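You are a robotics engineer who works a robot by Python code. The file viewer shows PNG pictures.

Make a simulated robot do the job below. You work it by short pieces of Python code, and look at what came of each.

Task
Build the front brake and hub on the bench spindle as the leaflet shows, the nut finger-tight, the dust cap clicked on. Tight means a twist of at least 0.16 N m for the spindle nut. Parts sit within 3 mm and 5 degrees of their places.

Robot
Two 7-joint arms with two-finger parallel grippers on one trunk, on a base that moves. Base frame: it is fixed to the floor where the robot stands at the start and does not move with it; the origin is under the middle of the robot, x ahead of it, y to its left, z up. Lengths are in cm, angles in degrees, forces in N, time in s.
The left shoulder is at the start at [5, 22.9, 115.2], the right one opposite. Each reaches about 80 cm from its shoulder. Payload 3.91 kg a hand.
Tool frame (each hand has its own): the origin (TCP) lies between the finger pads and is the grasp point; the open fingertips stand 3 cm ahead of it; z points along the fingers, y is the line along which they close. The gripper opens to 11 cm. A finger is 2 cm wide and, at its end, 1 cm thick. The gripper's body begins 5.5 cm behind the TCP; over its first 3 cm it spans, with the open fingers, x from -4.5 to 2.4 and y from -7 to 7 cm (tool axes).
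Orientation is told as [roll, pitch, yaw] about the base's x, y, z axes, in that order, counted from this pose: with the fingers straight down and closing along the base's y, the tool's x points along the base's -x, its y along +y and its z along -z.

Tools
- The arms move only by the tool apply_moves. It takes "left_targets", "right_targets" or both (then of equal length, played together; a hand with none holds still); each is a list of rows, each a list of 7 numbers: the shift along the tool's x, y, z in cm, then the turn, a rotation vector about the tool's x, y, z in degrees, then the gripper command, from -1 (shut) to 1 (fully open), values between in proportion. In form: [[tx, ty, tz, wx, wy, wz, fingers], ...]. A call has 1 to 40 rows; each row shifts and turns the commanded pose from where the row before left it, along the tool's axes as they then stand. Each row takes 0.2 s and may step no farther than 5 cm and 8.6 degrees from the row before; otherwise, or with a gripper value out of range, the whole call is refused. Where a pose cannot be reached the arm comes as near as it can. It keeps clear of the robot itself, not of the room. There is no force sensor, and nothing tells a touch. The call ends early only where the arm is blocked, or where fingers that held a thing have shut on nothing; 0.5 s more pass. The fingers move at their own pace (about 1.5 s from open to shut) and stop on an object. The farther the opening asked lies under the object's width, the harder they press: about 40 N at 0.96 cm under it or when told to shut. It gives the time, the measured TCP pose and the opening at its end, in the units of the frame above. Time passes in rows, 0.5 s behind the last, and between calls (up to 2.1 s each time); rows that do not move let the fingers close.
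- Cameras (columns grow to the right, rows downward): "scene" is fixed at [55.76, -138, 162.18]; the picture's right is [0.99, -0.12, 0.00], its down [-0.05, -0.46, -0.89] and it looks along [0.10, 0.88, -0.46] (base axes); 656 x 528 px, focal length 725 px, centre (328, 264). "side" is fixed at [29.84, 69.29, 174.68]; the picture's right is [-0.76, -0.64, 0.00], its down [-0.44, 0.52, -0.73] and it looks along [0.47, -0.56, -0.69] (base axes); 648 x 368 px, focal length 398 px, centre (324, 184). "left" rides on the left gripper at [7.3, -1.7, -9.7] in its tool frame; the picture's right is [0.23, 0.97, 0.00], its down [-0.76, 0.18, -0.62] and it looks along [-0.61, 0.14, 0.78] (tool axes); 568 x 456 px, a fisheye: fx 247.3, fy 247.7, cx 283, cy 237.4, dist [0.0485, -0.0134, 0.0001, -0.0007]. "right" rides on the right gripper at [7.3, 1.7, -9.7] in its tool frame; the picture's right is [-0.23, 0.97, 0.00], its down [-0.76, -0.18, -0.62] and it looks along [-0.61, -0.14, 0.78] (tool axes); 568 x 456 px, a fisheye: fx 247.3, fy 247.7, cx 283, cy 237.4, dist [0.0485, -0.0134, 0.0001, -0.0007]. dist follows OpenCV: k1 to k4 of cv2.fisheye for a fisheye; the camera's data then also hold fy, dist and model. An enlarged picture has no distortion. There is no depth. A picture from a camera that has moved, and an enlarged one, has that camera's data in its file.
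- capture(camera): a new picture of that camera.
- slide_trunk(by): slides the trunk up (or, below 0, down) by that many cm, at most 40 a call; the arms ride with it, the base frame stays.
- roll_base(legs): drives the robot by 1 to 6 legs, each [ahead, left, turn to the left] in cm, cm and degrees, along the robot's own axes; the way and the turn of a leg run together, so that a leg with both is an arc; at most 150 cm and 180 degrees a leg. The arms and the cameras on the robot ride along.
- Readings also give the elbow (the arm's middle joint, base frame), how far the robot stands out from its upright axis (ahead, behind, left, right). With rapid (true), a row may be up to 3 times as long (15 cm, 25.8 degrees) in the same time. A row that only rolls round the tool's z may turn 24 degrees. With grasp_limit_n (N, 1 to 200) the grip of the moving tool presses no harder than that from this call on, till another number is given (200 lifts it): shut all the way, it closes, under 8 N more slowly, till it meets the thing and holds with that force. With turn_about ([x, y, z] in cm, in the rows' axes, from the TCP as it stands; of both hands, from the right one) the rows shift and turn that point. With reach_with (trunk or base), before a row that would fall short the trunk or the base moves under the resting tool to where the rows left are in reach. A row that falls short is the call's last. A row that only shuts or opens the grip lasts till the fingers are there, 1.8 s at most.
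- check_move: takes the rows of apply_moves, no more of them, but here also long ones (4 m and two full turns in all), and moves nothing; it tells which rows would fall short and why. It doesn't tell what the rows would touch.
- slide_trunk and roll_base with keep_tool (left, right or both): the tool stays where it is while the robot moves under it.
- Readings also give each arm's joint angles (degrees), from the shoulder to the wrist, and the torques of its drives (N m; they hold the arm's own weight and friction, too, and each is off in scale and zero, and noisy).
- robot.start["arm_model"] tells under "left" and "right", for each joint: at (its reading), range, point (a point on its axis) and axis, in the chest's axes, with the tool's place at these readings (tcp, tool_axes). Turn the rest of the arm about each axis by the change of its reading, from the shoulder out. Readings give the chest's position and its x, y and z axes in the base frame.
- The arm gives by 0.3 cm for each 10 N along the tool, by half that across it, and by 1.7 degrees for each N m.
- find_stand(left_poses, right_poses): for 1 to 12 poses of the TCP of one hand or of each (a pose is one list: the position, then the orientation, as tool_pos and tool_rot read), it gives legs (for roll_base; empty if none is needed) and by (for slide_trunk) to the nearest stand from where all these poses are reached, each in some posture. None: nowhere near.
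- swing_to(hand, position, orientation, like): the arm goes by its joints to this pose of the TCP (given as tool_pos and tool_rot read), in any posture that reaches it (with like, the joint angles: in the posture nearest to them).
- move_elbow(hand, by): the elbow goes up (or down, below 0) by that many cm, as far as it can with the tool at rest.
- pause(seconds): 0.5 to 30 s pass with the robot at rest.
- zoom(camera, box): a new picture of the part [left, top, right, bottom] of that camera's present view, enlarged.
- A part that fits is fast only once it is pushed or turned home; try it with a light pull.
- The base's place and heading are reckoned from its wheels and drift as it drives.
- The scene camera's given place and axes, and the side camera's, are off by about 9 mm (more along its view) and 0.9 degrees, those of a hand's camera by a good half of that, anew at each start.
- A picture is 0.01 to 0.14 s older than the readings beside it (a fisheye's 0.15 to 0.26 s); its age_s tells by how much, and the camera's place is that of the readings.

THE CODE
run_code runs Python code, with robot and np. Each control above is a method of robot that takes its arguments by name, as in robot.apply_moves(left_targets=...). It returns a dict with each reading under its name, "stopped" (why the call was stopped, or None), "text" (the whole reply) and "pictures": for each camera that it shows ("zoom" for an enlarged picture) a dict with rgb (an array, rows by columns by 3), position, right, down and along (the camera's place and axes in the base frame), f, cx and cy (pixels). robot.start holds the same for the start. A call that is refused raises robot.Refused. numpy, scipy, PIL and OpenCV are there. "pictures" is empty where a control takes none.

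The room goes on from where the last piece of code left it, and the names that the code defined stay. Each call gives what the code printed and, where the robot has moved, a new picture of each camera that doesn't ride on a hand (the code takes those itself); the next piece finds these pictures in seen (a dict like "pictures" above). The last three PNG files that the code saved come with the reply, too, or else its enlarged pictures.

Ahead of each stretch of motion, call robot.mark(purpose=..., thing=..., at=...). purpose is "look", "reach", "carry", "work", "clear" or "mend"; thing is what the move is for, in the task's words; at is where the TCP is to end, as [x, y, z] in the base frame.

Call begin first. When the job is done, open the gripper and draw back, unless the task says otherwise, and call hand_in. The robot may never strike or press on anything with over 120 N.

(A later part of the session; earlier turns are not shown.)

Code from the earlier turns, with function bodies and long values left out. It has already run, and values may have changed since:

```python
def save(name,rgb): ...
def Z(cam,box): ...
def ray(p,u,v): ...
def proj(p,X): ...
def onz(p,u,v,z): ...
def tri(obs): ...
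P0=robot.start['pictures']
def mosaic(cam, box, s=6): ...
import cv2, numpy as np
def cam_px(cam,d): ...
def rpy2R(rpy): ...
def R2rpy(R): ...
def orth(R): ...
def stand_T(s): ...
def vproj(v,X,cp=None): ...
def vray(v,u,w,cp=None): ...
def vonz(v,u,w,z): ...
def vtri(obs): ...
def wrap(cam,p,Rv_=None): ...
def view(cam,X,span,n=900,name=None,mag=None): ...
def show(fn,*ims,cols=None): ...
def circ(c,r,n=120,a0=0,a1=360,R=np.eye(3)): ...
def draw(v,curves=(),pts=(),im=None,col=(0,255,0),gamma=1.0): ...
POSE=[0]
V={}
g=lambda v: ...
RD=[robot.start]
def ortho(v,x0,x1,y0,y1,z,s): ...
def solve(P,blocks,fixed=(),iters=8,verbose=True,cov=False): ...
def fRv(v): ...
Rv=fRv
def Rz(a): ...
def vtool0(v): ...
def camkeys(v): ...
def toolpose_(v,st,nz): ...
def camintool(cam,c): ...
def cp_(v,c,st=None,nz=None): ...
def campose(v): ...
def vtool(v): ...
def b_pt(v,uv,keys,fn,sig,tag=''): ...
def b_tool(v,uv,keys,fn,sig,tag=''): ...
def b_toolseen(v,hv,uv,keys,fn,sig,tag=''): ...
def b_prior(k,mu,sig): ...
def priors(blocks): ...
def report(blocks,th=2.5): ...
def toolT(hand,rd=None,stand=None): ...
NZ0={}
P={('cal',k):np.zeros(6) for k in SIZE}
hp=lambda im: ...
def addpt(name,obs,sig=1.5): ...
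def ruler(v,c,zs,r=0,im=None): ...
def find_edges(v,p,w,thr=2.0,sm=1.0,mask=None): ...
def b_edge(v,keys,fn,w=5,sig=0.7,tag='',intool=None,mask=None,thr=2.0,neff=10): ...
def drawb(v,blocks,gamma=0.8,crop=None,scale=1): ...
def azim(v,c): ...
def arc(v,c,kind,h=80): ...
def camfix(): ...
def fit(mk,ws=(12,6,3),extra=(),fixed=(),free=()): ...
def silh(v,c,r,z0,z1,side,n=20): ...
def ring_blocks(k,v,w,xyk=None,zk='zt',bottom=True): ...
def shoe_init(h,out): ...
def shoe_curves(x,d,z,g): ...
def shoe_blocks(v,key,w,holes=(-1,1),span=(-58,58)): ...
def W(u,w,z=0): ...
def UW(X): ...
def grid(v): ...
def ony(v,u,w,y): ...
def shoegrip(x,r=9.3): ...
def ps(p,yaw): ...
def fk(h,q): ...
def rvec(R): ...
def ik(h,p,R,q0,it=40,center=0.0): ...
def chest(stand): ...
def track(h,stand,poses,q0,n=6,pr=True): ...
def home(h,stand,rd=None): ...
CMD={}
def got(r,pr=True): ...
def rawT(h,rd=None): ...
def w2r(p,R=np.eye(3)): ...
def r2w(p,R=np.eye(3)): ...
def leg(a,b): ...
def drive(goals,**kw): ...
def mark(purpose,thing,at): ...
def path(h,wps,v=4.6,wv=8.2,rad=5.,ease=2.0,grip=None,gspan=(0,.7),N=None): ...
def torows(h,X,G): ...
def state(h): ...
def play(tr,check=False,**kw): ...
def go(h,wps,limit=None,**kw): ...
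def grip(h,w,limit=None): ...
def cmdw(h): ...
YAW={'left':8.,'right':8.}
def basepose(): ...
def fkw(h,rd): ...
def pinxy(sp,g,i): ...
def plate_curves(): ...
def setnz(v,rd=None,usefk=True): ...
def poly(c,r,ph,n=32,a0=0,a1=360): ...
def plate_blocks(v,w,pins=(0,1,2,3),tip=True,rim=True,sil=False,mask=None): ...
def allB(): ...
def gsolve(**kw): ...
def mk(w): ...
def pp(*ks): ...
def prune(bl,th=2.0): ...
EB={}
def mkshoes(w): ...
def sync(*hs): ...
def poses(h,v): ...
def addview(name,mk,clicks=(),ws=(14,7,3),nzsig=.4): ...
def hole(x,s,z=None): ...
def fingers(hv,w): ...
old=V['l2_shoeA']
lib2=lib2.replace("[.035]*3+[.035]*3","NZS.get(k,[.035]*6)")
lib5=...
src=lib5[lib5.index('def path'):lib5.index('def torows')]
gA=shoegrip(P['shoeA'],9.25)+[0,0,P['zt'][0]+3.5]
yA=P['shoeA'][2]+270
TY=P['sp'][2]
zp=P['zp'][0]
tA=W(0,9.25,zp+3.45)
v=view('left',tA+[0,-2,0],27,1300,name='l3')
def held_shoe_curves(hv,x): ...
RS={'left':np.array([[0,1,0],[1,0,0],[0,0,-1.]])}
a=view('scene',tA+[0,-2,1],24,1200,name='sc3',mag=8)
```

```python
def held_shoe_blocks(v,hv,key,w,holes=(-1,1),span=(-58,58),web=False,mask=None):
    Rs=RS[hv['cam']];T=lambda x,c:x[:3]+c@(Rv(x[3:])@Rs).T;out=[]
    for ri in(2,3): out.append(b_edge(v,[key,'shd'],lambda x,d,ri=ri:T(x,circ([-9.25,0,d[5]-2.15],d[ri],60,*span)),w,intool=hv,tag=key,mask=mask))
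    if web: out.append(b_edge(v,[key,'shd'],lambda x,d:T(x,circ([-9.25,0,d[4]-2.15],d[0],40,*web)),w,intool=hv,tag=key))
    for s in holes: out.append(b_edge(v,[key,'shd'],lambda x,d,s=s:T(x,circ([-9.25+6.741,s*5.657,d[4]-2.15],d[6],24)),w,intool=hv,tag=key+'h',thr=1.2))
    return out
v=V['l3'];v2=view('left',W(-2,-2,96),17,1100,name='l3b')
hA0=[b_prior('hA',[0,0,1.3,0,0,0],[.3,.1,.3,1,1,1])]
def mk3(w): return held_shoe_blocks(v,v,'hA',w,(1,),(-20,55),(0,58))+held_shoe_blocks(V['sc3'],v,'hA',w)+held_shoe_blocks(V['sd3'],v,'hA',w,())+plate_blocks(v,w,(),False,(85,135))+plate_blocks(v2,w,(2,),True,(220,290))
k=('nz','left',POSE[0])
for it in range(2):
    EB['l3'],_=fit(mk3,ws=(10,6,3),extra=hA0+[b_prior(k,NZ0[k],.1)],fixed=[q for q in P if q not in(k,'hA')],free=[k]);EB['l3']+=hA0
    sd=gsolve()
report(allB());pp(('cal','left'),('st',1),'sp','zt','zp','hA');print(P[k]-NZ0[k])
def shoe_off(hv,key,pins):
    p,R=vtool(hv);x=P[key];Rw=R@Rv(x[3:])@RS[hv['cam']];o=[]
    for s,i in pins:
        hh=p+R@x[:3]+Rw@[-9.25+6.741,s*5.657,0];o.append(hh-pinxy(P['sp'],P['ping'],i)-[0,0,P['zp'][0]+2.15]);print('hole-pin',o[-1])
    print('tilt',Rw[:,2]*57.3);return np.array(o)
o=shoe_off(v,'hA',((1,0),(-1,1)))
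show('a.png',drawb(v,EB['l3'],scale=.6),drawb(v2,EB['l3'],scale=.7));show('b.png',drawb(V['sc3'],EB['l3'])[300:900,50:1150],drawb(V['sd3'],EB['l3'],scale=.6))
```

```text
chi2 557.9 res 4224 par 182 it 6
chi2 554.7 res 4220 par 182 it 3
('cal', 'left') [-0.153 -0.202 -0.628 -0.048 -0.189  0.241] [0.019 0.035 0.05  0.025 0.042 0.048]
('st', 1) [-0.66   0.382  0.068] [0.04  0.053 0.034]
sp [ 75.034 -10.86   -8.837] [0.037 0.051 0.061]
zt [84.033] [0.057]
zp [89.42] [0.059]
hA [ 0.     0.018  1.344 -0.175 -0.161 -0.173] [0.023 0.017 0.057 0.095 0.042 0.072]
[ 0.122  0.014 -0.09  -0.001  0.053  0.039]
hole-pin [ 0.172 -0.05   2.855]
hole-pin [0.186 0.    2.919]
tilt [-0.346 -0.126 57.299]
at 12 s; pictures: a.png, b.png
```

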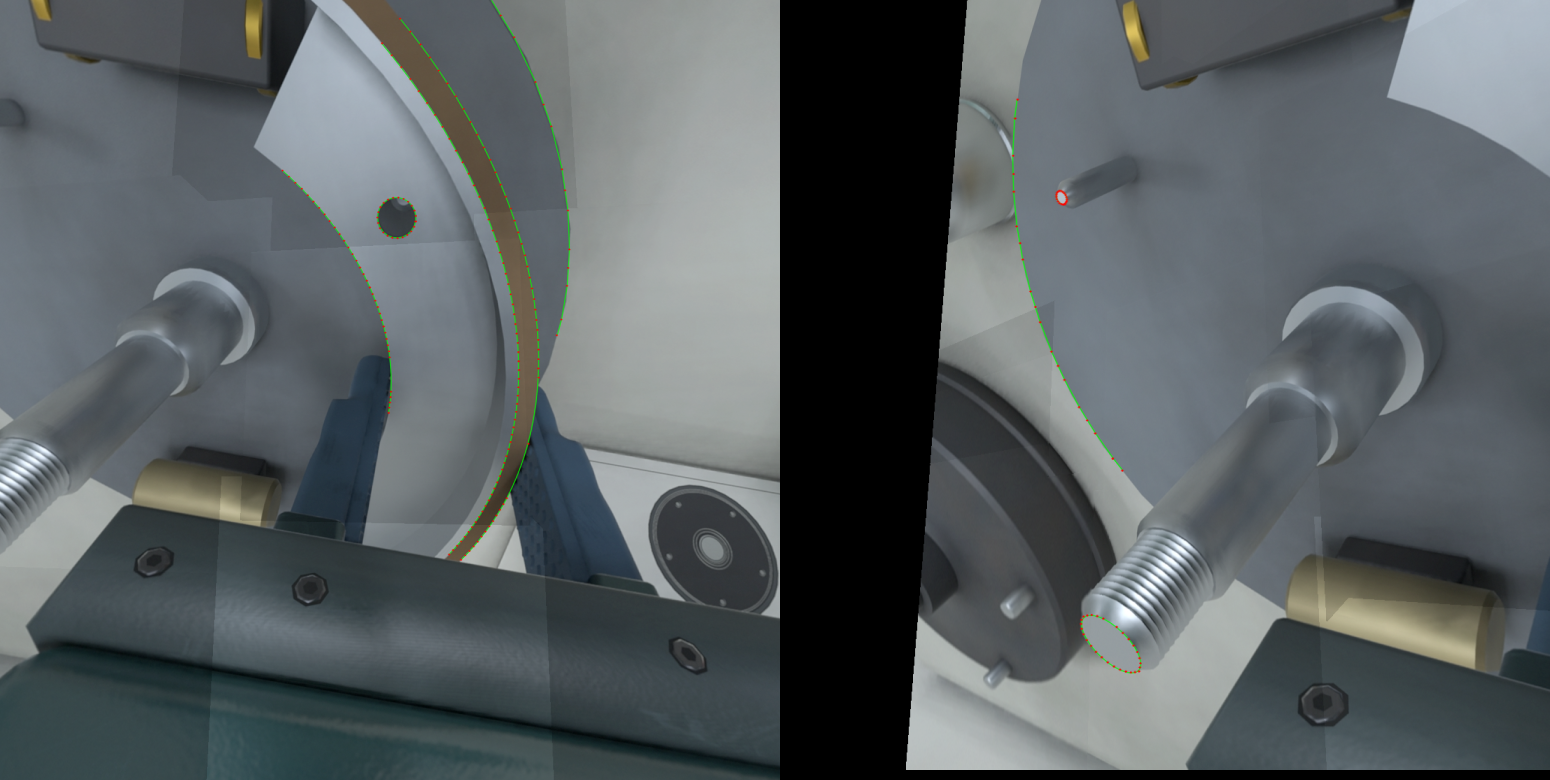

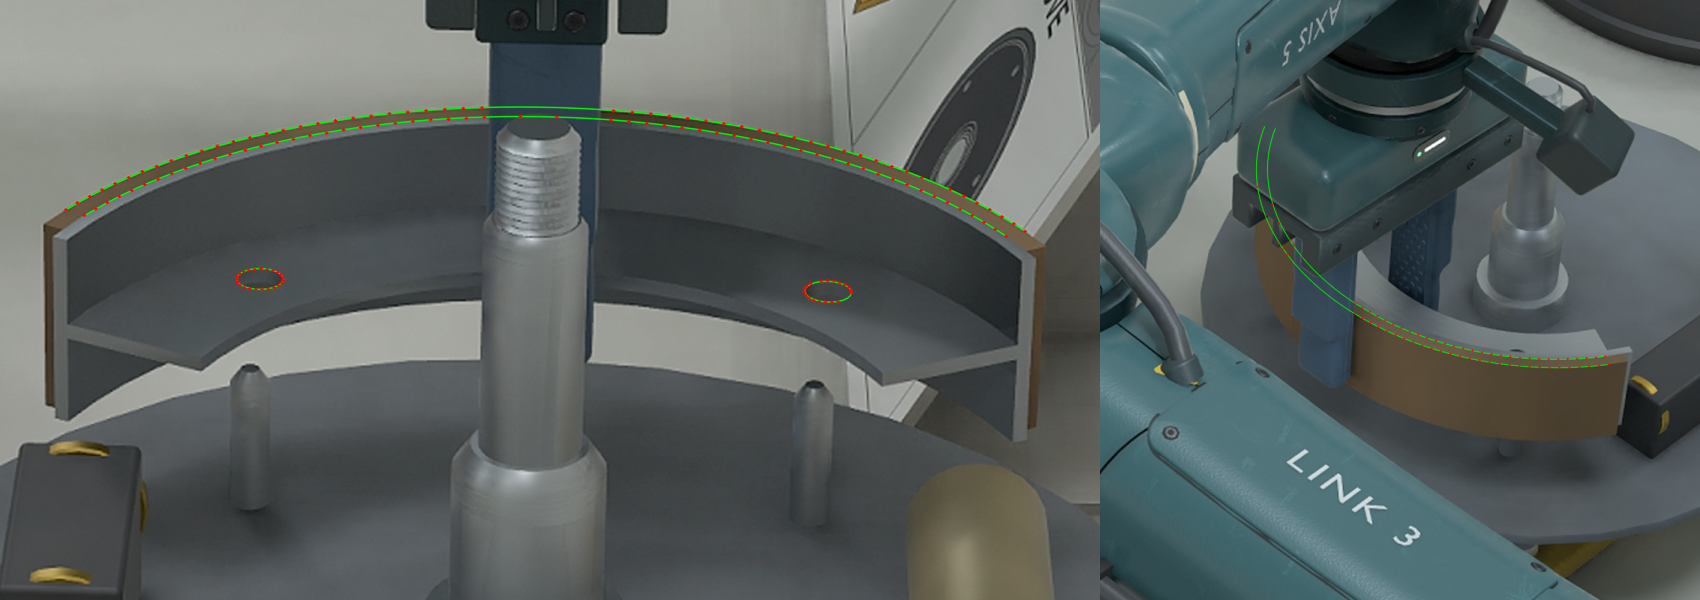

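```python
def force(h,rd,rd0):
    # rough tool force from torque change (world axes), N
    x,R,pts,ax=fk(h,rd[h+'_joint angles']);C=orth(np.array(rd['chest axes']).T)
    J=np.cross(ax,x-pts)/100;dt=np.array(rd[h+'_joint torques'])-np.array(rd0[h+'_joint torques']);w=np.array([1,1,1,1,3,3,3.])
    return -(C@np.linalg.lstsq(J*w[:,None],dt*w,rcond=None)[0]).round(1)
c=cmdw('left');rd0=RD[-1]
c1=c+[-.16,.025,-.6,-.25,0,.3];c2=c1.copy();c2[2]=c[2]-2.89-.3
r=go('left',[c1,c2],v=.7,rad=.3,ease=1)
print(force('left',RD[-1],rd0))
v=view('left',tA+[-2,-2,0],22,1000,name='l4');setnz(v);poses('left',v)
a=view('scene',tA+[0,-2,-1],24,1200,name='sc4',mag=8)
seatA=[*P['sp'][:2],P['sp'][2]+90];seatB=[*P['sp'][:2],P['sp'][2]-90]
show('a.png',v);show('b.png',draw(a,shoe_curves(seatA,P['shd'],P['zp'][0],P['ping']))[200:1000])
```

```text
8 rows: every row is in reach
left at [76.38 -1.72 92.82] [ 0.1  0.1 -9. ] off cmd [ 0.05 -0.02  0.3 ] [ 0.07 -0.21  0.01] w 3.9 q [96.2, -6.2, -102.1, 86.4, -82.7, 77.8, -106.6] tq [12.3, -1.19, 4.92, 0.93, 0.39, 0.02, 0.05] chest z 115.3
[1.7 1.2 8.7]
read [ 0.05 -0.02  0.3 ] [ 0.07 -0.21  0.01] | cam [ 0.02 -0.08  0.43] [-0.05 -0.15  0.22] | fk [ 0.04 -0.12  0.53] [ 0.   -0.11  0.12] |
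at 14 s; pictures: scene, side, a.png, b.png
```

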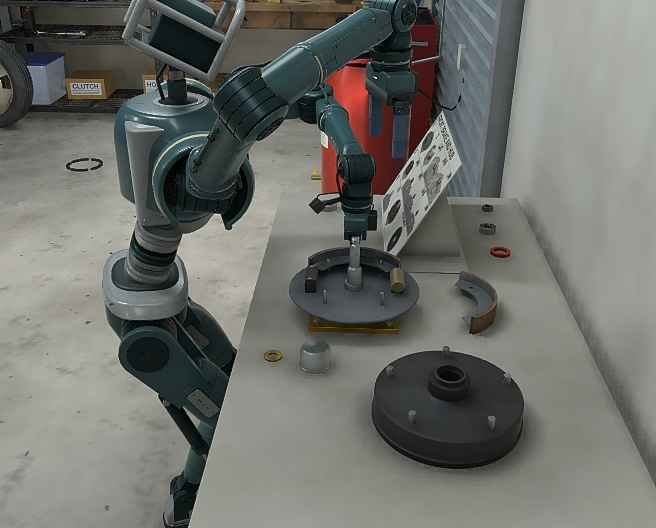

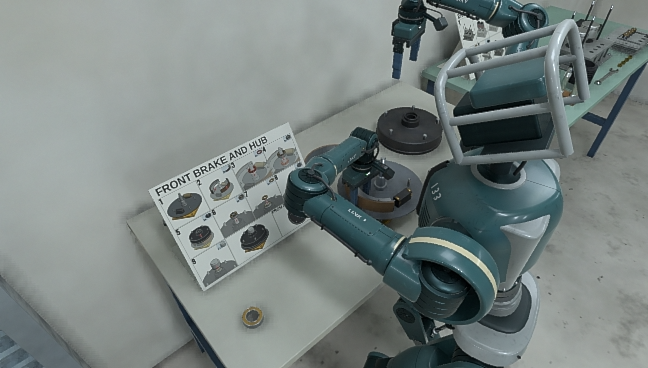

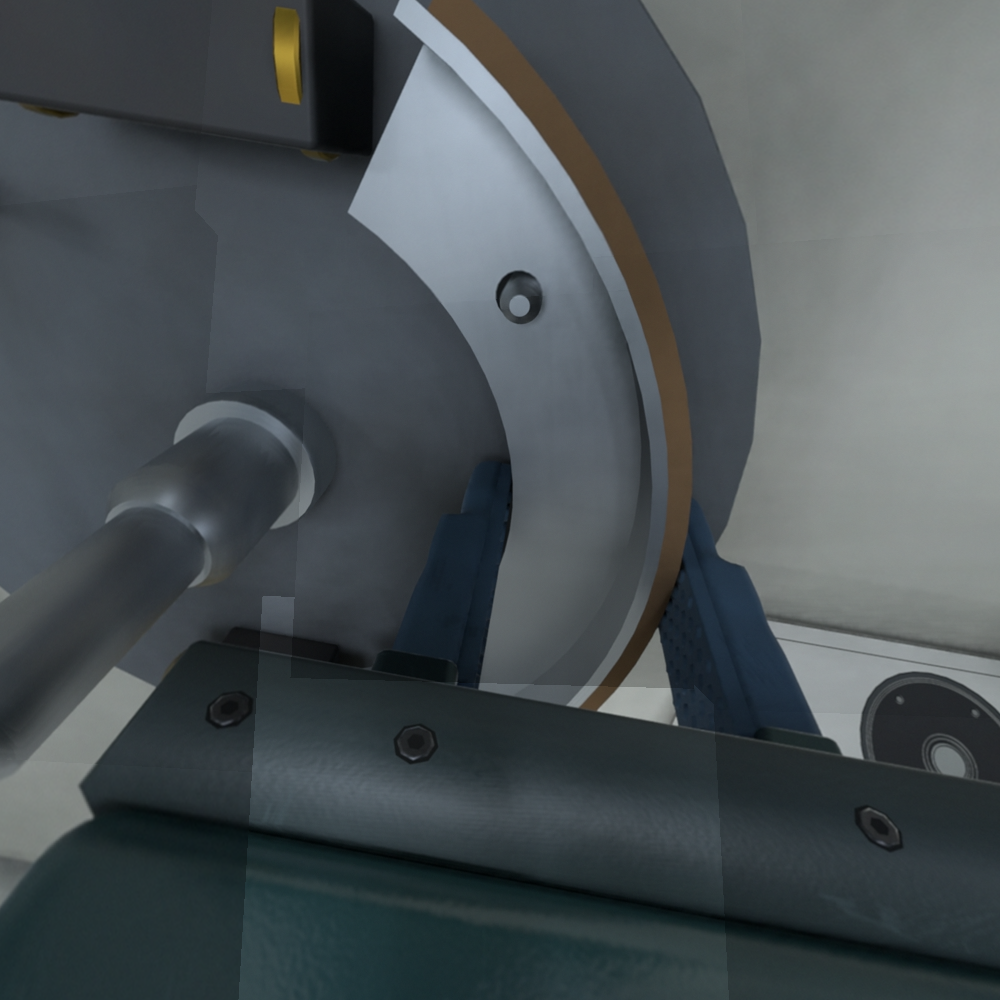

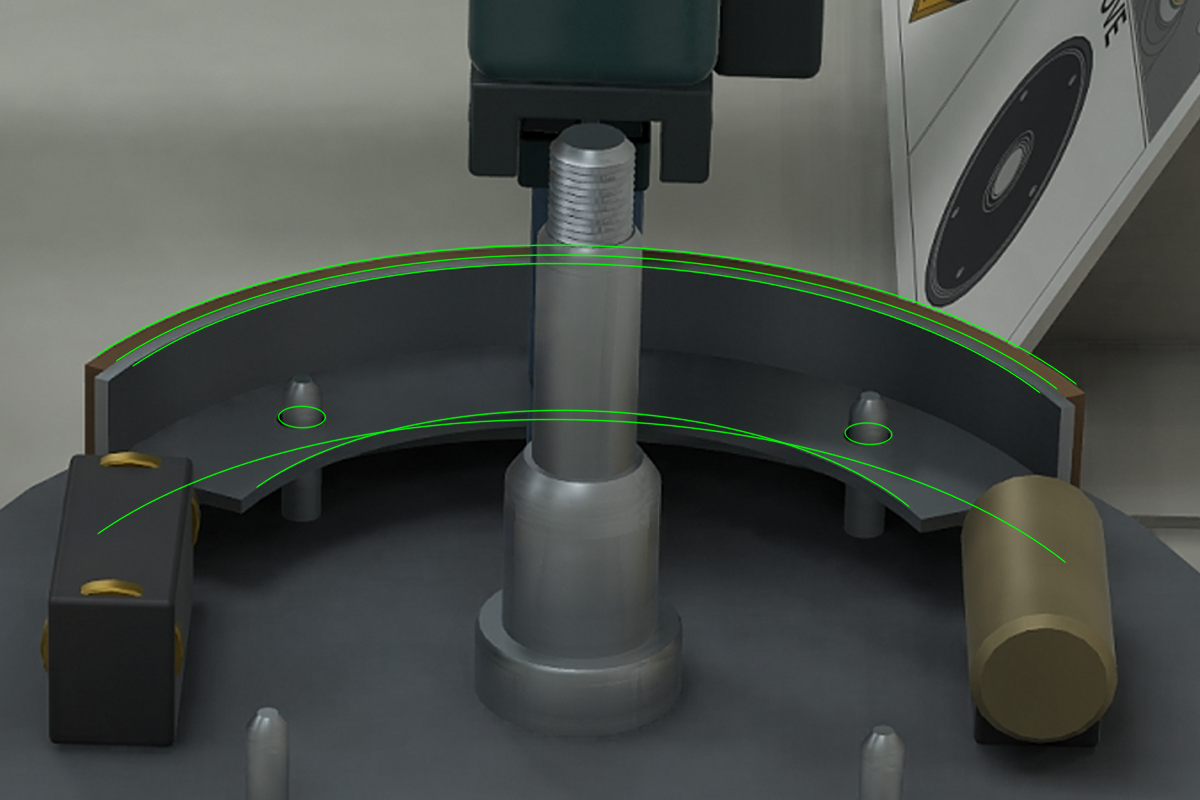

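```python
sdv=wrap('side',P0['side'])
z=view('side',W(48,75,0),60,600,name='sd_wall')
show('a.png',draw(z,[np.array([W(u,40,0),W(u,110,0)]) for u in(45,50,55)],gamma=.7))
def sim(h,q,wps,st,center,n=12):
    c,Rc=chest(st)
    for a,b in zip(wps,wps[1:]):
        a=np.array(a,float);b=np.array(b,float)
        for s in np.linspace(0,1,n+1)[1:]:
            x=a+(b-a)*s;q,e,m=ik(h,Rc.T@(x[:3]-c),Rc.T@rpy2R([0,0,x[3]]),q,it=10,center=center)
    return q
stn=[*basepose(),115.2]
for cen in(0,2,5):
    print(sim('left',RD[1]['left_joint angles'],[[*toolT('left',RD[1])[0],8.8],[*(gA+[0,0,14]),yA],[*(gA+[0,0,5]),yA]],stn,cen).round(0),RD[2]['left_joint angles'])
    print(sim('left',RD[4]['left_joint angles'],[[*gA,yA],[*gA[:2],zp+9.5,yA-8],[*tA[:2],zp+9.5,TY],[*tA[:2],zp+6.3,TY]],stn,cen).round(0),RD[5]['left_joint angles'])
    print(sim('left',RD[2]['left_joint angles'],[[*(gA+[0,0,5]),yA],[*gA,yA]],stn,cen).round(0),RD[3]['left_joint angles'])
```

```text
[  95.   48. -104.  135.  -95.   80.   -7.] [107.4, 45.2, -116.9, 134.5, -91.1, 71.2, -6.9]
[  99.   -6. -100.   87.  -80.   80. -107.] [99.0, -5.6, -99.7, 86.8, -80.5, 80.0, -106.8]
[ 101.   43. -122.  133. -101.   67.   -4.] [100.2, 43.5, -120.8, 132.6, -101.0, 67.5, -4.3]
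[  99.   48. -108.  135.  -94.   78.   -6.] [107.4, 45.2, -116.9, 134.5, -91.1, 71.2, -6.9]
[  98.   -5.  -99.   87.  -81.   81. -107.] [99.0, -5.6, -99.7, 86.8, -80.5, 80.0, -106.8]
[  97.   45. -117.  133. -102.   70.   -4.] [100.2, 43.5, -120.8, 132.6, -101.0, 67.5, -4.3]
[  99.   48. -109.  135.  -94.   77.   -6.] [107.4, 45.2, -116.9, 134.5, -91.1, 71.2, -6.9]
[  98.   -5.  -99.   87.  -81.   81. -107.] [99.0, -5.6, -99.7, 86.8, -80.5, 80.0, -106.8]
[  92.   46. -112.  133. -103.   74.   -5.] [100.2, 43.5, -120.8, 132.6, -101.0, 67.5, -4.3]
at 14 s; pictures: a.png
```

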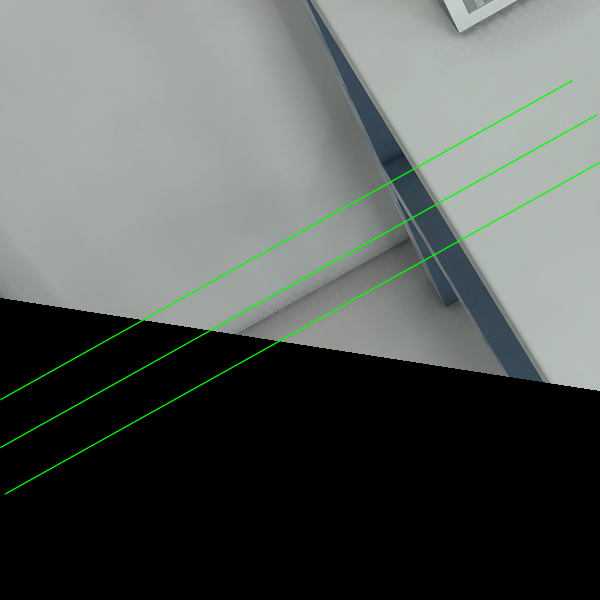

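```python
def loc(x,y,z,yaw):
    b=basepose();return [*(np.array([b[0],b[1],0])+Rz(b[2])@[x,y,z]),yaw+b[2]]
rl=loc(38,22,110,85)
mark('clear','brake shoe',rl)
r=grip('left',5.6)
c=cmdw('left')
r=go('left',[[c[0],c[1],zp+12,c[3]],rl],rad=3.5,tail=False)
gB=shoegrip(P['shoeB'],9.25)+[0,0,P['zt'][0]+3.5];yB=P['shoeB'][2]-90
stn=[*basepose(),RD[-1]['chest position'][2]];c_,Rc=chest(stn)
pre=gB+[-3,-2,21]
q0=np.array(RD[-1]['right_joint angles'])
for j1 in(105,120,135):
    q,e,m=ik('right',Rc.T@(pre-c_),Rc.T@rpy2R([0,0,yB]),[j1,38,-j1+10,66,-80,95,-45]);print(q.round(0),e)
    q2=sim('right',q,[[*pre,yB],[*(gB+[0,0,8]),yB],[*gB,yB]],stn,0);print('  at grasp',q2.round(0),(c_+Rc@fk('right',q2)[2][3]).round(0))
    for s in np.linspace(0,1,6):
        x,R,pts,_=fk('right',q0+(q-q0)*s);print('    ',UW(c_+Rc@x).round(0),(c_+Rc@x)[2].round(0),R2rpy(R).round(0),UW(c_+Rc@pts[3]).round(0),(c_+Rc@pts[3])[2].round(0))
```

```text
left at [76.17 -1.76 92.55] [ 0.1  0.1 -9. ] off cmd [-0.16 -0.06  0.03] [ 0.07 -0.21  0.01] w 5.6 q [95.9, -6.2, -102.4, 86.6, -82.9, 77.4, -106.4] tq [13.86, 0.32, 5.99, 0.47, 0.01, 0.12, 0.04] chest z 115.28
17 rows: every row is in reach
left at [ 71.98  31.96 109.92] [ 0.  0. 94.] off cmd [-0.41  0.23 -0.08] [0.   0.   0.15] w 5.6 q [124.6, 54.8, -104.0, 116.3, -65.9, 94.5, -34.7] tq [10.49, -3.59, 5.59, -1.15, -0.07, 0.04, -0.05] chest z 115.12
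[106.  36. -96.  61. -80.  99. -48.] 0.000690491271927458
  at grasp [  86.   29. -100.   50.  -85.   78.  -52.] [ 76. -26. 113.]
     [  5. -11.] 127.0 [ 0.  0. -0.] [-15. -31.] 136.0
     [  8. -25.] 123.0 [ 17.   3. -42.] [-19. -39.] 127.0
     [ 12. -29.] 112.0 [ 21.  24. -67.] [-17. -40.] 117.0
     [ 17. -21.] 104.0 [  6.  35. -85.] [ -9. -36.] 111.0
     [22. -9.] 103.0 [ -7.  25. -97.] [ -1. -28.] 113.0
     [25. -1.] 109.0 [   0.    0. -107.] [  2. -19.] 122.0
[ 112.   35. -108.   61.  -72.   95.  -49.] 3.9740310821590494e-05
  at grasp [  90.   28. -111.   50.  -76.   74.  -52.] [ 77. -26. 114.]
     [  5. -11.] 127.0 [ 0.  0. -0.] [-15. -31.] 136.0
     [  8. -25.] 122.0 [ 18.   5. -42.] [-19. -39.] 127.0
     [ 12. -28.] 111.0 [ 22.  27. -65.] [-17. -40.] 117.0
     [ 17. -19.] 103.0 [  6.  39. -83.] [ -9. -36.] 112.0
     [21. -7.] 102.0 [ -8.  27. -96.] [ -1. -28.] 115.0
     [25. -1.] 109.0 [   0.    0. -107.] [  1. -19.] 124.0
[ 117.   33. -118.   61.  -64.   90.  -51.] 1.2619809176452406e-05
  at grasp [  94.   26. -121.   50.  -68.   70.  -54.] [ 77. -25. 116.]
     [  5. -11.] 127.0 [ 0.  0. -0.] [-15. -31.] 136.0
     [  8. -25.] 122.0 [ 20.   6. -41.] [-19. -39.] 127.0
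     [ 12. -27.] 110.0 [ 24.  30. -64.] [-16. -40.] 116.0
     [ 17. -16.] 102.0 [  6.  42. -81.] [ -8. -35.] 112.0
     [21. -5.] 102.0 [ -9.  29. -95.] [ -1. -27.] 116.0
     [25. -1.] 109.0 [   0.    0. -107.] [  1. -19.] 126.0
at 18 s; pictures: scene, side
```

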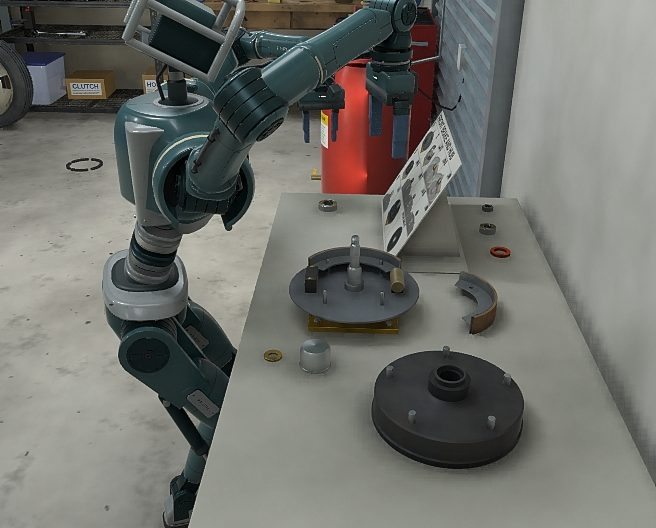

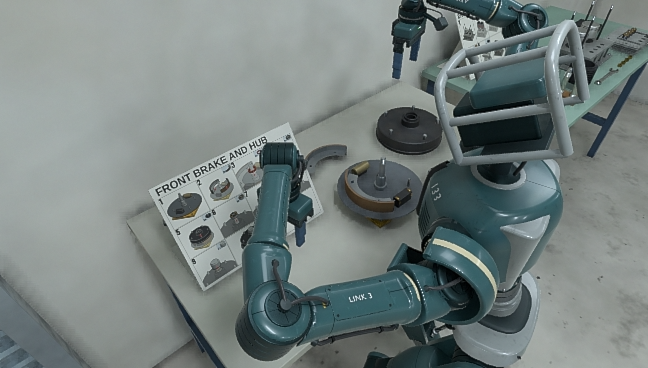

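```python
for rd in RD: print(rd['time'],rd['chest position'],rd['chest axes'][0],rd['chest axes'][2],rd['robot x, y, heading'],rd['right_tool_pos'],rd['left_tool_pos'],fkw('left',rd)[0].round(2))
sync('right')
play({'right':path('right',[[*(gB+[0,0,14]),yB],[*gB,yB]],grip=6.5)},check=True)
for d in([-6,-6,26],[-8,-10,27],[-4,-4,30]):
    pre=gB+d
    q,e,m=ik('right',Rc.T@(pre-c_),Rc.T@rpy2R([0,0,yB+15]),[105,38,-95,66,-80,95,-45]);print(q.round(0),e)
    q2=sim('right',q,[[*pre,yB+15],[*(gB+[0,0,8]),yB],[*gB,yB]],stn,0);print('  at grasp',q2.round(0),(c_+Rc@fk('right',q2)[2][3]).round(0))
    print([[*UW(c_+Rc@x).round(0),(c_+Rc@x)[2].round(0)] for x in [fk('right',q0+(q-q0)*s)[0] for s in np.linspace(0,1,6)]].__repr__().replace('np.float64',''))
```

```text
0.0 [-0.01, 0.02, 115.16] [1.0, 0.0, 0.0] [0.0, 0.0, 1.0] [-0.05, 0.1, -0.2] [35.28, -32.57, 126.61] [35.27, 0.64, 123.99] [ 35.24   0.69 124.02]
2.7 [38.89, 3.8, 115.16] [0.9884, 0.1521, -0.0005] [0.0005, 0.0, 1.0] [38.54, 4.24, 8.7] [78.6, -22.84, 126.41] [73.57, 9.83, 124.01] [ 73.63   9.82 124.  ]
6.1 [38.73, 3.96, 115.2] [0.9884, 0.1521, 0.0] [0.0, 0.0, 1.0] [38.58, 4.25, 8.8] [78.6, -22.83, 126.44] [67.06, 23.71, 92.47] [67.   23.86 92.59]
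7.3 [38.73, 3.96, 115.2] [0.9884, 0.1521, 0.0] [0.0, 0.0, 1.0] [38.58, 4.25, 8.8] [78.61, -22.83, 126.43] [66.99, 23.67, 87.42] [66.84 23.86 87.61]
8.3 [38.74, 3.96, 115.2] [0.9884, 0.1521, -0.0001] [0.0001, 0.0, 1.0] [38.58, 4.25, 8.7] [78.61, -22.83, 126.43] [67.03, 23.67, 87.43] [66.92 23.84 87.64]
12.4 [38.9, 3.81, 115.29] [0.9884, 0.1521, -0.0002] [0.0002, -0.0001, 1.0] [38.58, 4.25, 8.7] [78.62, -22.84, 126.42] [77.09, -2.12, 95.8] [77.2  -2.17 95.9 ]
14.0 [38.89, 3.83, 115.3] [0.9884, 0.1521, 0.0] [-0.0001, 0.0001, 1.0] [38.58, 4.25, 8.7] [78.6, -22.82, 126.42] [77.05, -2.1, 92.82] [77.04 -2.21 93.06]
14.6 [38.88, 3.82, 115.28] [0.9884, 0.1521, 0.0] [0.0, 0.0, 1.0] [38.58, 4.25, 8.7] [78.59, -22.84, 126.43] [76.84, -2.14, 92.55] [76.89 -2.23 92.69]
18.5 [38.84, 3.89, 115.12] [0.9884, 0.1521, -0.0001] [0.0001, -0.0001, 1.0] [38.58, 4.25, 8.7] [78.61, -22.85, 126.42] [72.69, 31.58, 109.92] [ 72.79  31.5  109.98]
20 rows: right hand would fall short: row 14, 15, 16, 17 (row 14: joint 1, 2 at its end (1 is at the shoulder); short by 3.8 cm and 8.0 degrees; another posture of the arm reaches the last pose; with reach_with the robot looks for a place from which the rows are in reach)
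[112.  43. -94.  67. -79. 106. -63.] 6.087272332095394e-05
  at grasp [  85.   29. -100.   50.  -85.   78.  -52.] [ 76. -26. 113.]
[[(5.0), (-11.0), (127.0)], [(7.0), (-25.0), (124.0)], [(10.0), (-29.0), (114.0)], [(15.0), (-23.0), (108.0)], [(20.0), (-12.0), (107.0)], [(23.0), (-5.0), (114.0)]]
[114.  50. -94.  71. -80. 108. -65.] 0.0002940432005531541
  at grasp [  86.   29. -100.   50.  -85.   78.  -52.] [ 76. -26. 113.]
[[(5.0), (-11.0), (127.0)], [(6.0), (-25.0), (124.0)], [(9.0), (-29.0), (116.0)], [(14.0), (-24.0), (109.0)], [(18.0), (-16.0), (109.0)], [(21.0), (-10.0), (115.0)]]
[114.  34. -94.  53. -79. 110. -68.] 1.4040502841186139e-05
  at grasp [  85.   29. -100.   50.  -85.   78.  -52.] [ 76. -26. 113.]
[[(5.0), (-11.0), (127.0)], [(7.0), (-26.0), (124.0)], [(11.0), (-30.0), (114.0)], [(17.0), (-22.0), (107.0)], [(22.0), (-10.0), (108.0)], [(25.0), (-3.0), (118.0)]]
at 18 s; pictures: scene, side
```

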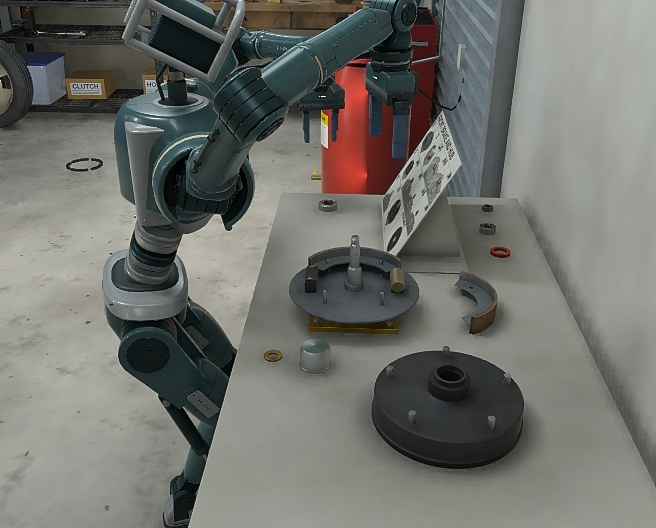

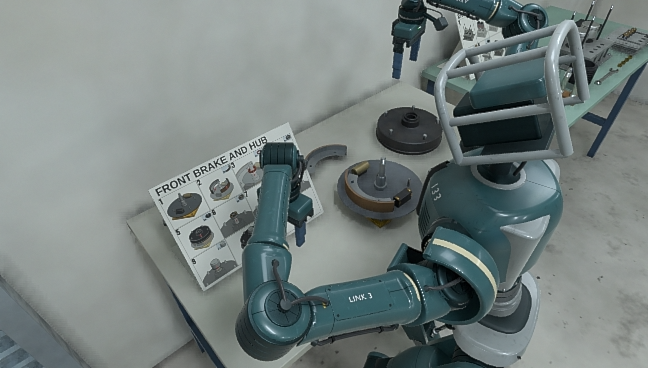

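```python
SEG=[1]
for i,rd in enumerate(RD): rd['seg']=0 if i==0 else 1
def got(r,pr=True):
    RD.append({**RD[-1],**r});POSE[0]+=1
    if np.abs(np.array(RD[-1]['chest position'])-np.array(RD[-2]['chest position'])).max()>.55 or abs(RD[-1]['robot x, y, heading'][2]-RD[-2]['robot x, y, heading'][2])>.5: SEG[0]+=1
    RD[-1]['seg']=SEG[0]
    if r.get('stopped'): print('STOPPED',r['stopped']);print(r['text'])
    return r
def fkw(h,rd):
    x,R,_,_=fk(h,rd[h+'_joint angles']);C=orth(np.array(rd['chest axes']).T)
    return np.mean([d['chest position'] for d in RD if d['seg']==rd['seg']],0)+C@x,C@R
pre=gB+[-3,-3,20]
q,e,m=ik('right',Rc.T@(pre-c_),Rc.T@rpy2R([0,0,yB+10]),[105,38,-95,66,-80,95,-45]);print(q)
p_,R_=w2r(pre,rpy2R([0,0,yB+10]))
mark('reach','second brake shoe',gB)
r=got(robot.swing_to(hand='right',position=[float(x) for x in p_],orientation=[float(x) for x in R2rpy(R_)],like=[float(x) for x in q]))
CMD['right']=(p_,R_);YAW['right']=yB+10;state('right');print(RD[-1]['time'])
if not r['stopped']:
    r=go('right',[[*(gB+[0,0,10]),yB],[*(gB+[0,0,5]),yB]],grip=6.5)
    v=view('right',gB+[-1,0,-1.5],26,1200,name='r5');poses('right',v);setnz(v)
    show('a.png',draw(v,shoe_curves(P['shoeB'],P['shd'],P['zt'][0],P['ping'])))
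```

```text
[105.283  37.68  -96.022  61.759 -80.927  98.678 -58.413]
right at [ 99.81 -16.56 107.64] [  0.3   0.1 -88.8] off cmd [ 0.01 -0.02  0.11] [ 0.11 -0.3  -0.2 ] w 11.02 q [105.3, 37.6, -96.2, 61.7, -80.9, 98.4, -58.4] tq [14.66, -1.77, 4.97, -0.48, -0.1, 0.09, 0.0] chest z 115.16
22.8
8 rows: every row is in reach
right at [102.79 -13.47  92.5 ] [ -0.1  -0.2 -98.4] off cmd [-0.    0.06 -0.03] [-0.18  0.13  0.2 ] w 6.53 q [89.9, 29.7, -98.4, 51.7, -84.8, 83.6, -51.0] tq [15.19, -0.03, 4.59, 0.26, -0.1, 0.01, 0.0] chest z 115.16
read [-0.    0.06 -0.03] [-0.18  0.13  0.2 ] | cam [0.11 0.06 0.07] [-0.14  0.21  0.2 ] | fk [0.09 0.08 0.02] [-0.13  0.23  0.16] |
at 24 s; pictures: scene, side, a.png
```

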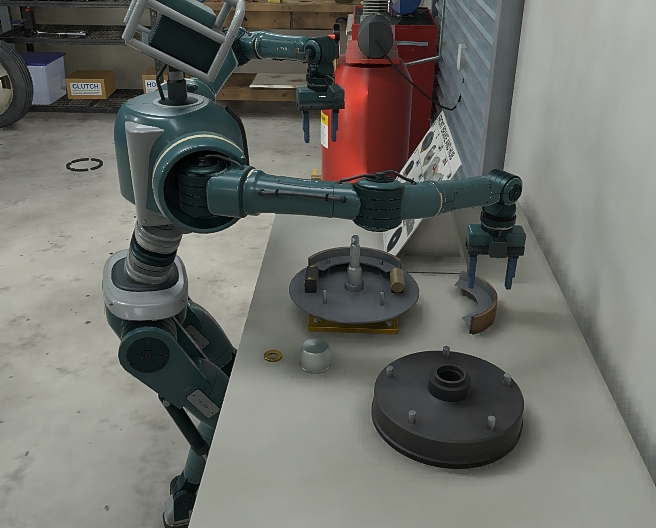

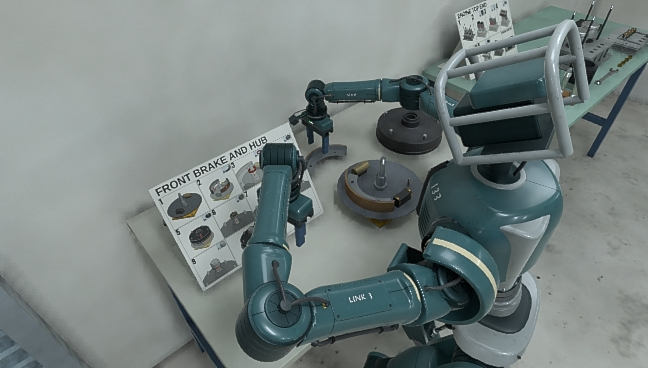

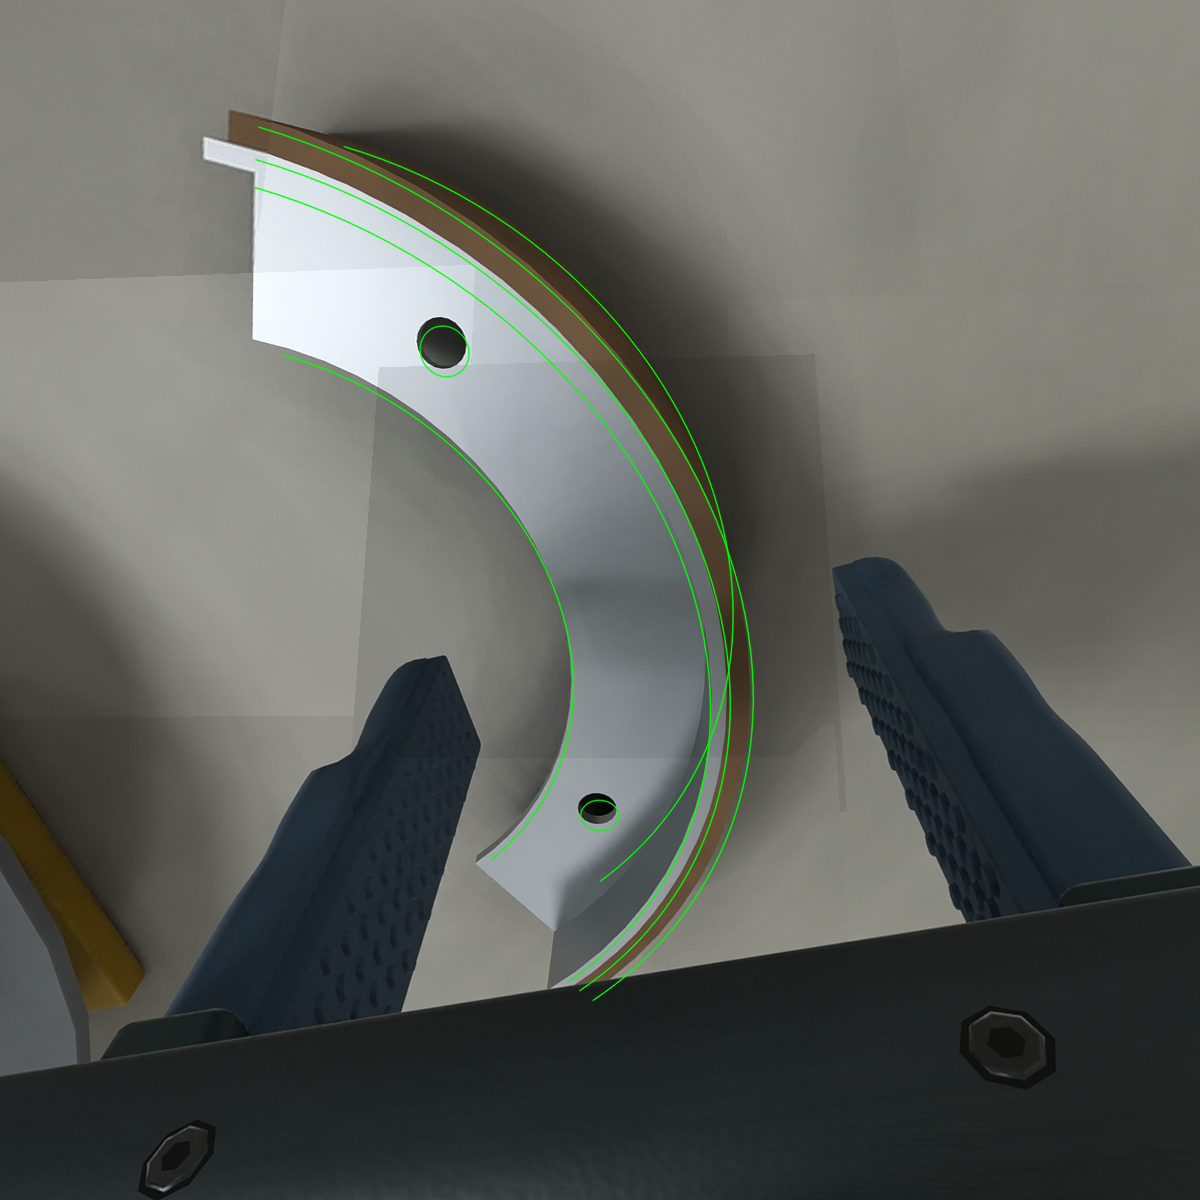

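```python
for n in('l1_plate','r1_plate','l2_shoeA','l3','r5'): setnz(V[n])
lib2=lib2.replace("[.035]*6","[.045]*3+[.04]*3");exec(lib2)
v=V['r5']
addview('r5',lambda w:shoe_blocks(v,'shoeB',w),[(hole(P['shoeB'],1),(441.5,342.5)),(hole(P['shoeB'],-1),(597,808))],ws=(6,3))
sd=gsolve();report(allB());pp(('cal','right'),('cal','left'),('st',1),'sp','shoeB','zt');print([(k,(P[k]-NZ0[k]).round(2)) for k in NZ0])
def anchor(v): CMD[v['cam']]=w2r(*vtool(v))
anchor(v)
gB=shoegrip(P['shoeB'],9.25)+[0,0,P['zt'][0]+3.5];yB=P['shoeB'][2]-90
r=go('right',[[*gB,yB]],v=3,tail=False)
r=grip('right',0,limit=40)
assert 3.6<RD[-1]['right_grip_width']<4.2
SP=P['sp'][:2].copy();TY=P['sp'][2];zp=P['zp'][0];tB=W(0,-9.25,zp+3.45)
mark('carry','second brake shoe',tB)
r=go('right',[[*gB[:2],zp+10,yB-10],[*W(13,-10)[:2],zp+10,TY-155],[*tB[:2],zp+9.7,TY-180],[*tB[:2],zp+6.3,TY-180]],rad=[5,6,2.5])
RS['right']=RS['left'];P['hB']=np.array([0,0,1.33,0,0,0.])
v=view('right',W(2,-7,93),27,1200,name='r6');setnz(v);poses('right',v);v2=view('right',W(2,2,96),17,1100,name='r6b')
a=view('scene',tB+[0,2,1],24,1200,name='sc6',mag=8);b=view('side',tB+[0,2,1],24,1000,name='sd6',mag=10)
show('a.png',cv2.resize(draw(v,plate_curves()+held_shoe_curves(v,P['hB'])),(850,850)),cv2.resize(draw(v2,plate_curves()),(850,850)));show('b.png',draw(b,held_shoe_curves(v,P['hB'])))
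```

```text
r5 shift [ 0.02 -0.16  0.08  0.06  0.1   0.01] edges [60, 57, 20, 24, 24]
chi2 547.3 res 4411 par 188 it 5
('cal', 'right') [-0.009  0.331  0.369 -0.293  0.022  0.071] [0.019 0.035 0.049 0.03  0.041 0.046]
('cal', 'left') [-0.158 -0.195 -0.577 -0.044 -0.164  0.215] [0.019 0.035 0.05  0.027 0.041 0.045]
('st', 1) [-0.623  0.368  0.066] [0.046 0.059 0.037]
sp [ 75.068 -10.822  -8.805] [0.041 0.052 0.059]
shoeB [ 93.689 -12.097  -8.608] [0.045 0.066 0.064]
zt [83.985] [0.057]
[(('nz', 'left', 0), array([-0.05,  0.02,  0.04,  0.03, -0.02, -0.03])), (('nz', 'right', 0), array([ 0.05, -0.02, -0.08,  0.02,  0.02,  0.01])), (('nz', 'left', 1), array([-0.1 ,  0.01,  0.02, -0.  , -0.04, -0.01])), (('nz', 'right', 1), array([-0.04, -0.02,  0.02,  0.  , -0.02, -0.02])), (('nz', 'left', 2), array([ 0.01,  0.05,  0.49,  0.01,  0.01, -0.01])), (('nz', 'left', 5), array([ 0.11,  0.03, -0.06, -0.  ,  0.06,  0.04])), (('nz', 'left', 6), array([0., 0., 0., 0., 0., 0.])), (('nz', 'right', 10), array([ 0.01, -0.06,  0.06, -0.01,  0.01,  0.01]))]
4 rows: every row is in reach
right at [102.77 -13.51  87.44] [  0.2   0.  -98.7] off cmd [-0.06 -0.03 -0.04] [-0.03 -0.2  -0.13] w 6.53 q [84.9, 29.0, -98.9, 50.3, -86.1, 78.2, -51.2] tq [15.24, -0.47, 4.47, -0.21, -0.03, 0.06, -0.09] chest z 115.16
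right at [102.78 -13.52  87.43] [  0.2   0.  -98.7] off cmd [-0.05 -0.04 -0.05] [-0.03 -0.2  -0.13] w 3.89 q [84.9, 28.9, -98.9, 50.2, -86.1, 78.3, -51.2] tq [15.68, 0.06, 4.49, 0.48, -0.06, -0.09, 0.01] chest z 115.16
17 rows: every row is in reach
right at [ 73.73 -19.87  95.55] [ -0.2   0.1 171.2] off cmd [ 0.08  0.09 -0.12] [ 0.18 -0.13 -0.03] w 3.89 q [100.3, 78.7, -102.5, 134.7, -90.2, 86.6, 73.6] tq [7.08, -1.59, 5.7, 0.31, -0.07, 0.03, -0.07] chest z 115.29
read [ 0.08  0.09 -0.12] [ 0.18 -0.13 -0.03] | cam [ 0.01  0.17 -0.19] [ 0.37 -0.11 -0.1 ] | fk [ 0.12  0.16 -0.12] [ 0.29 -0.07 -0.19] |
at 30 s; pictures: scene, side, a.png, b.png
```

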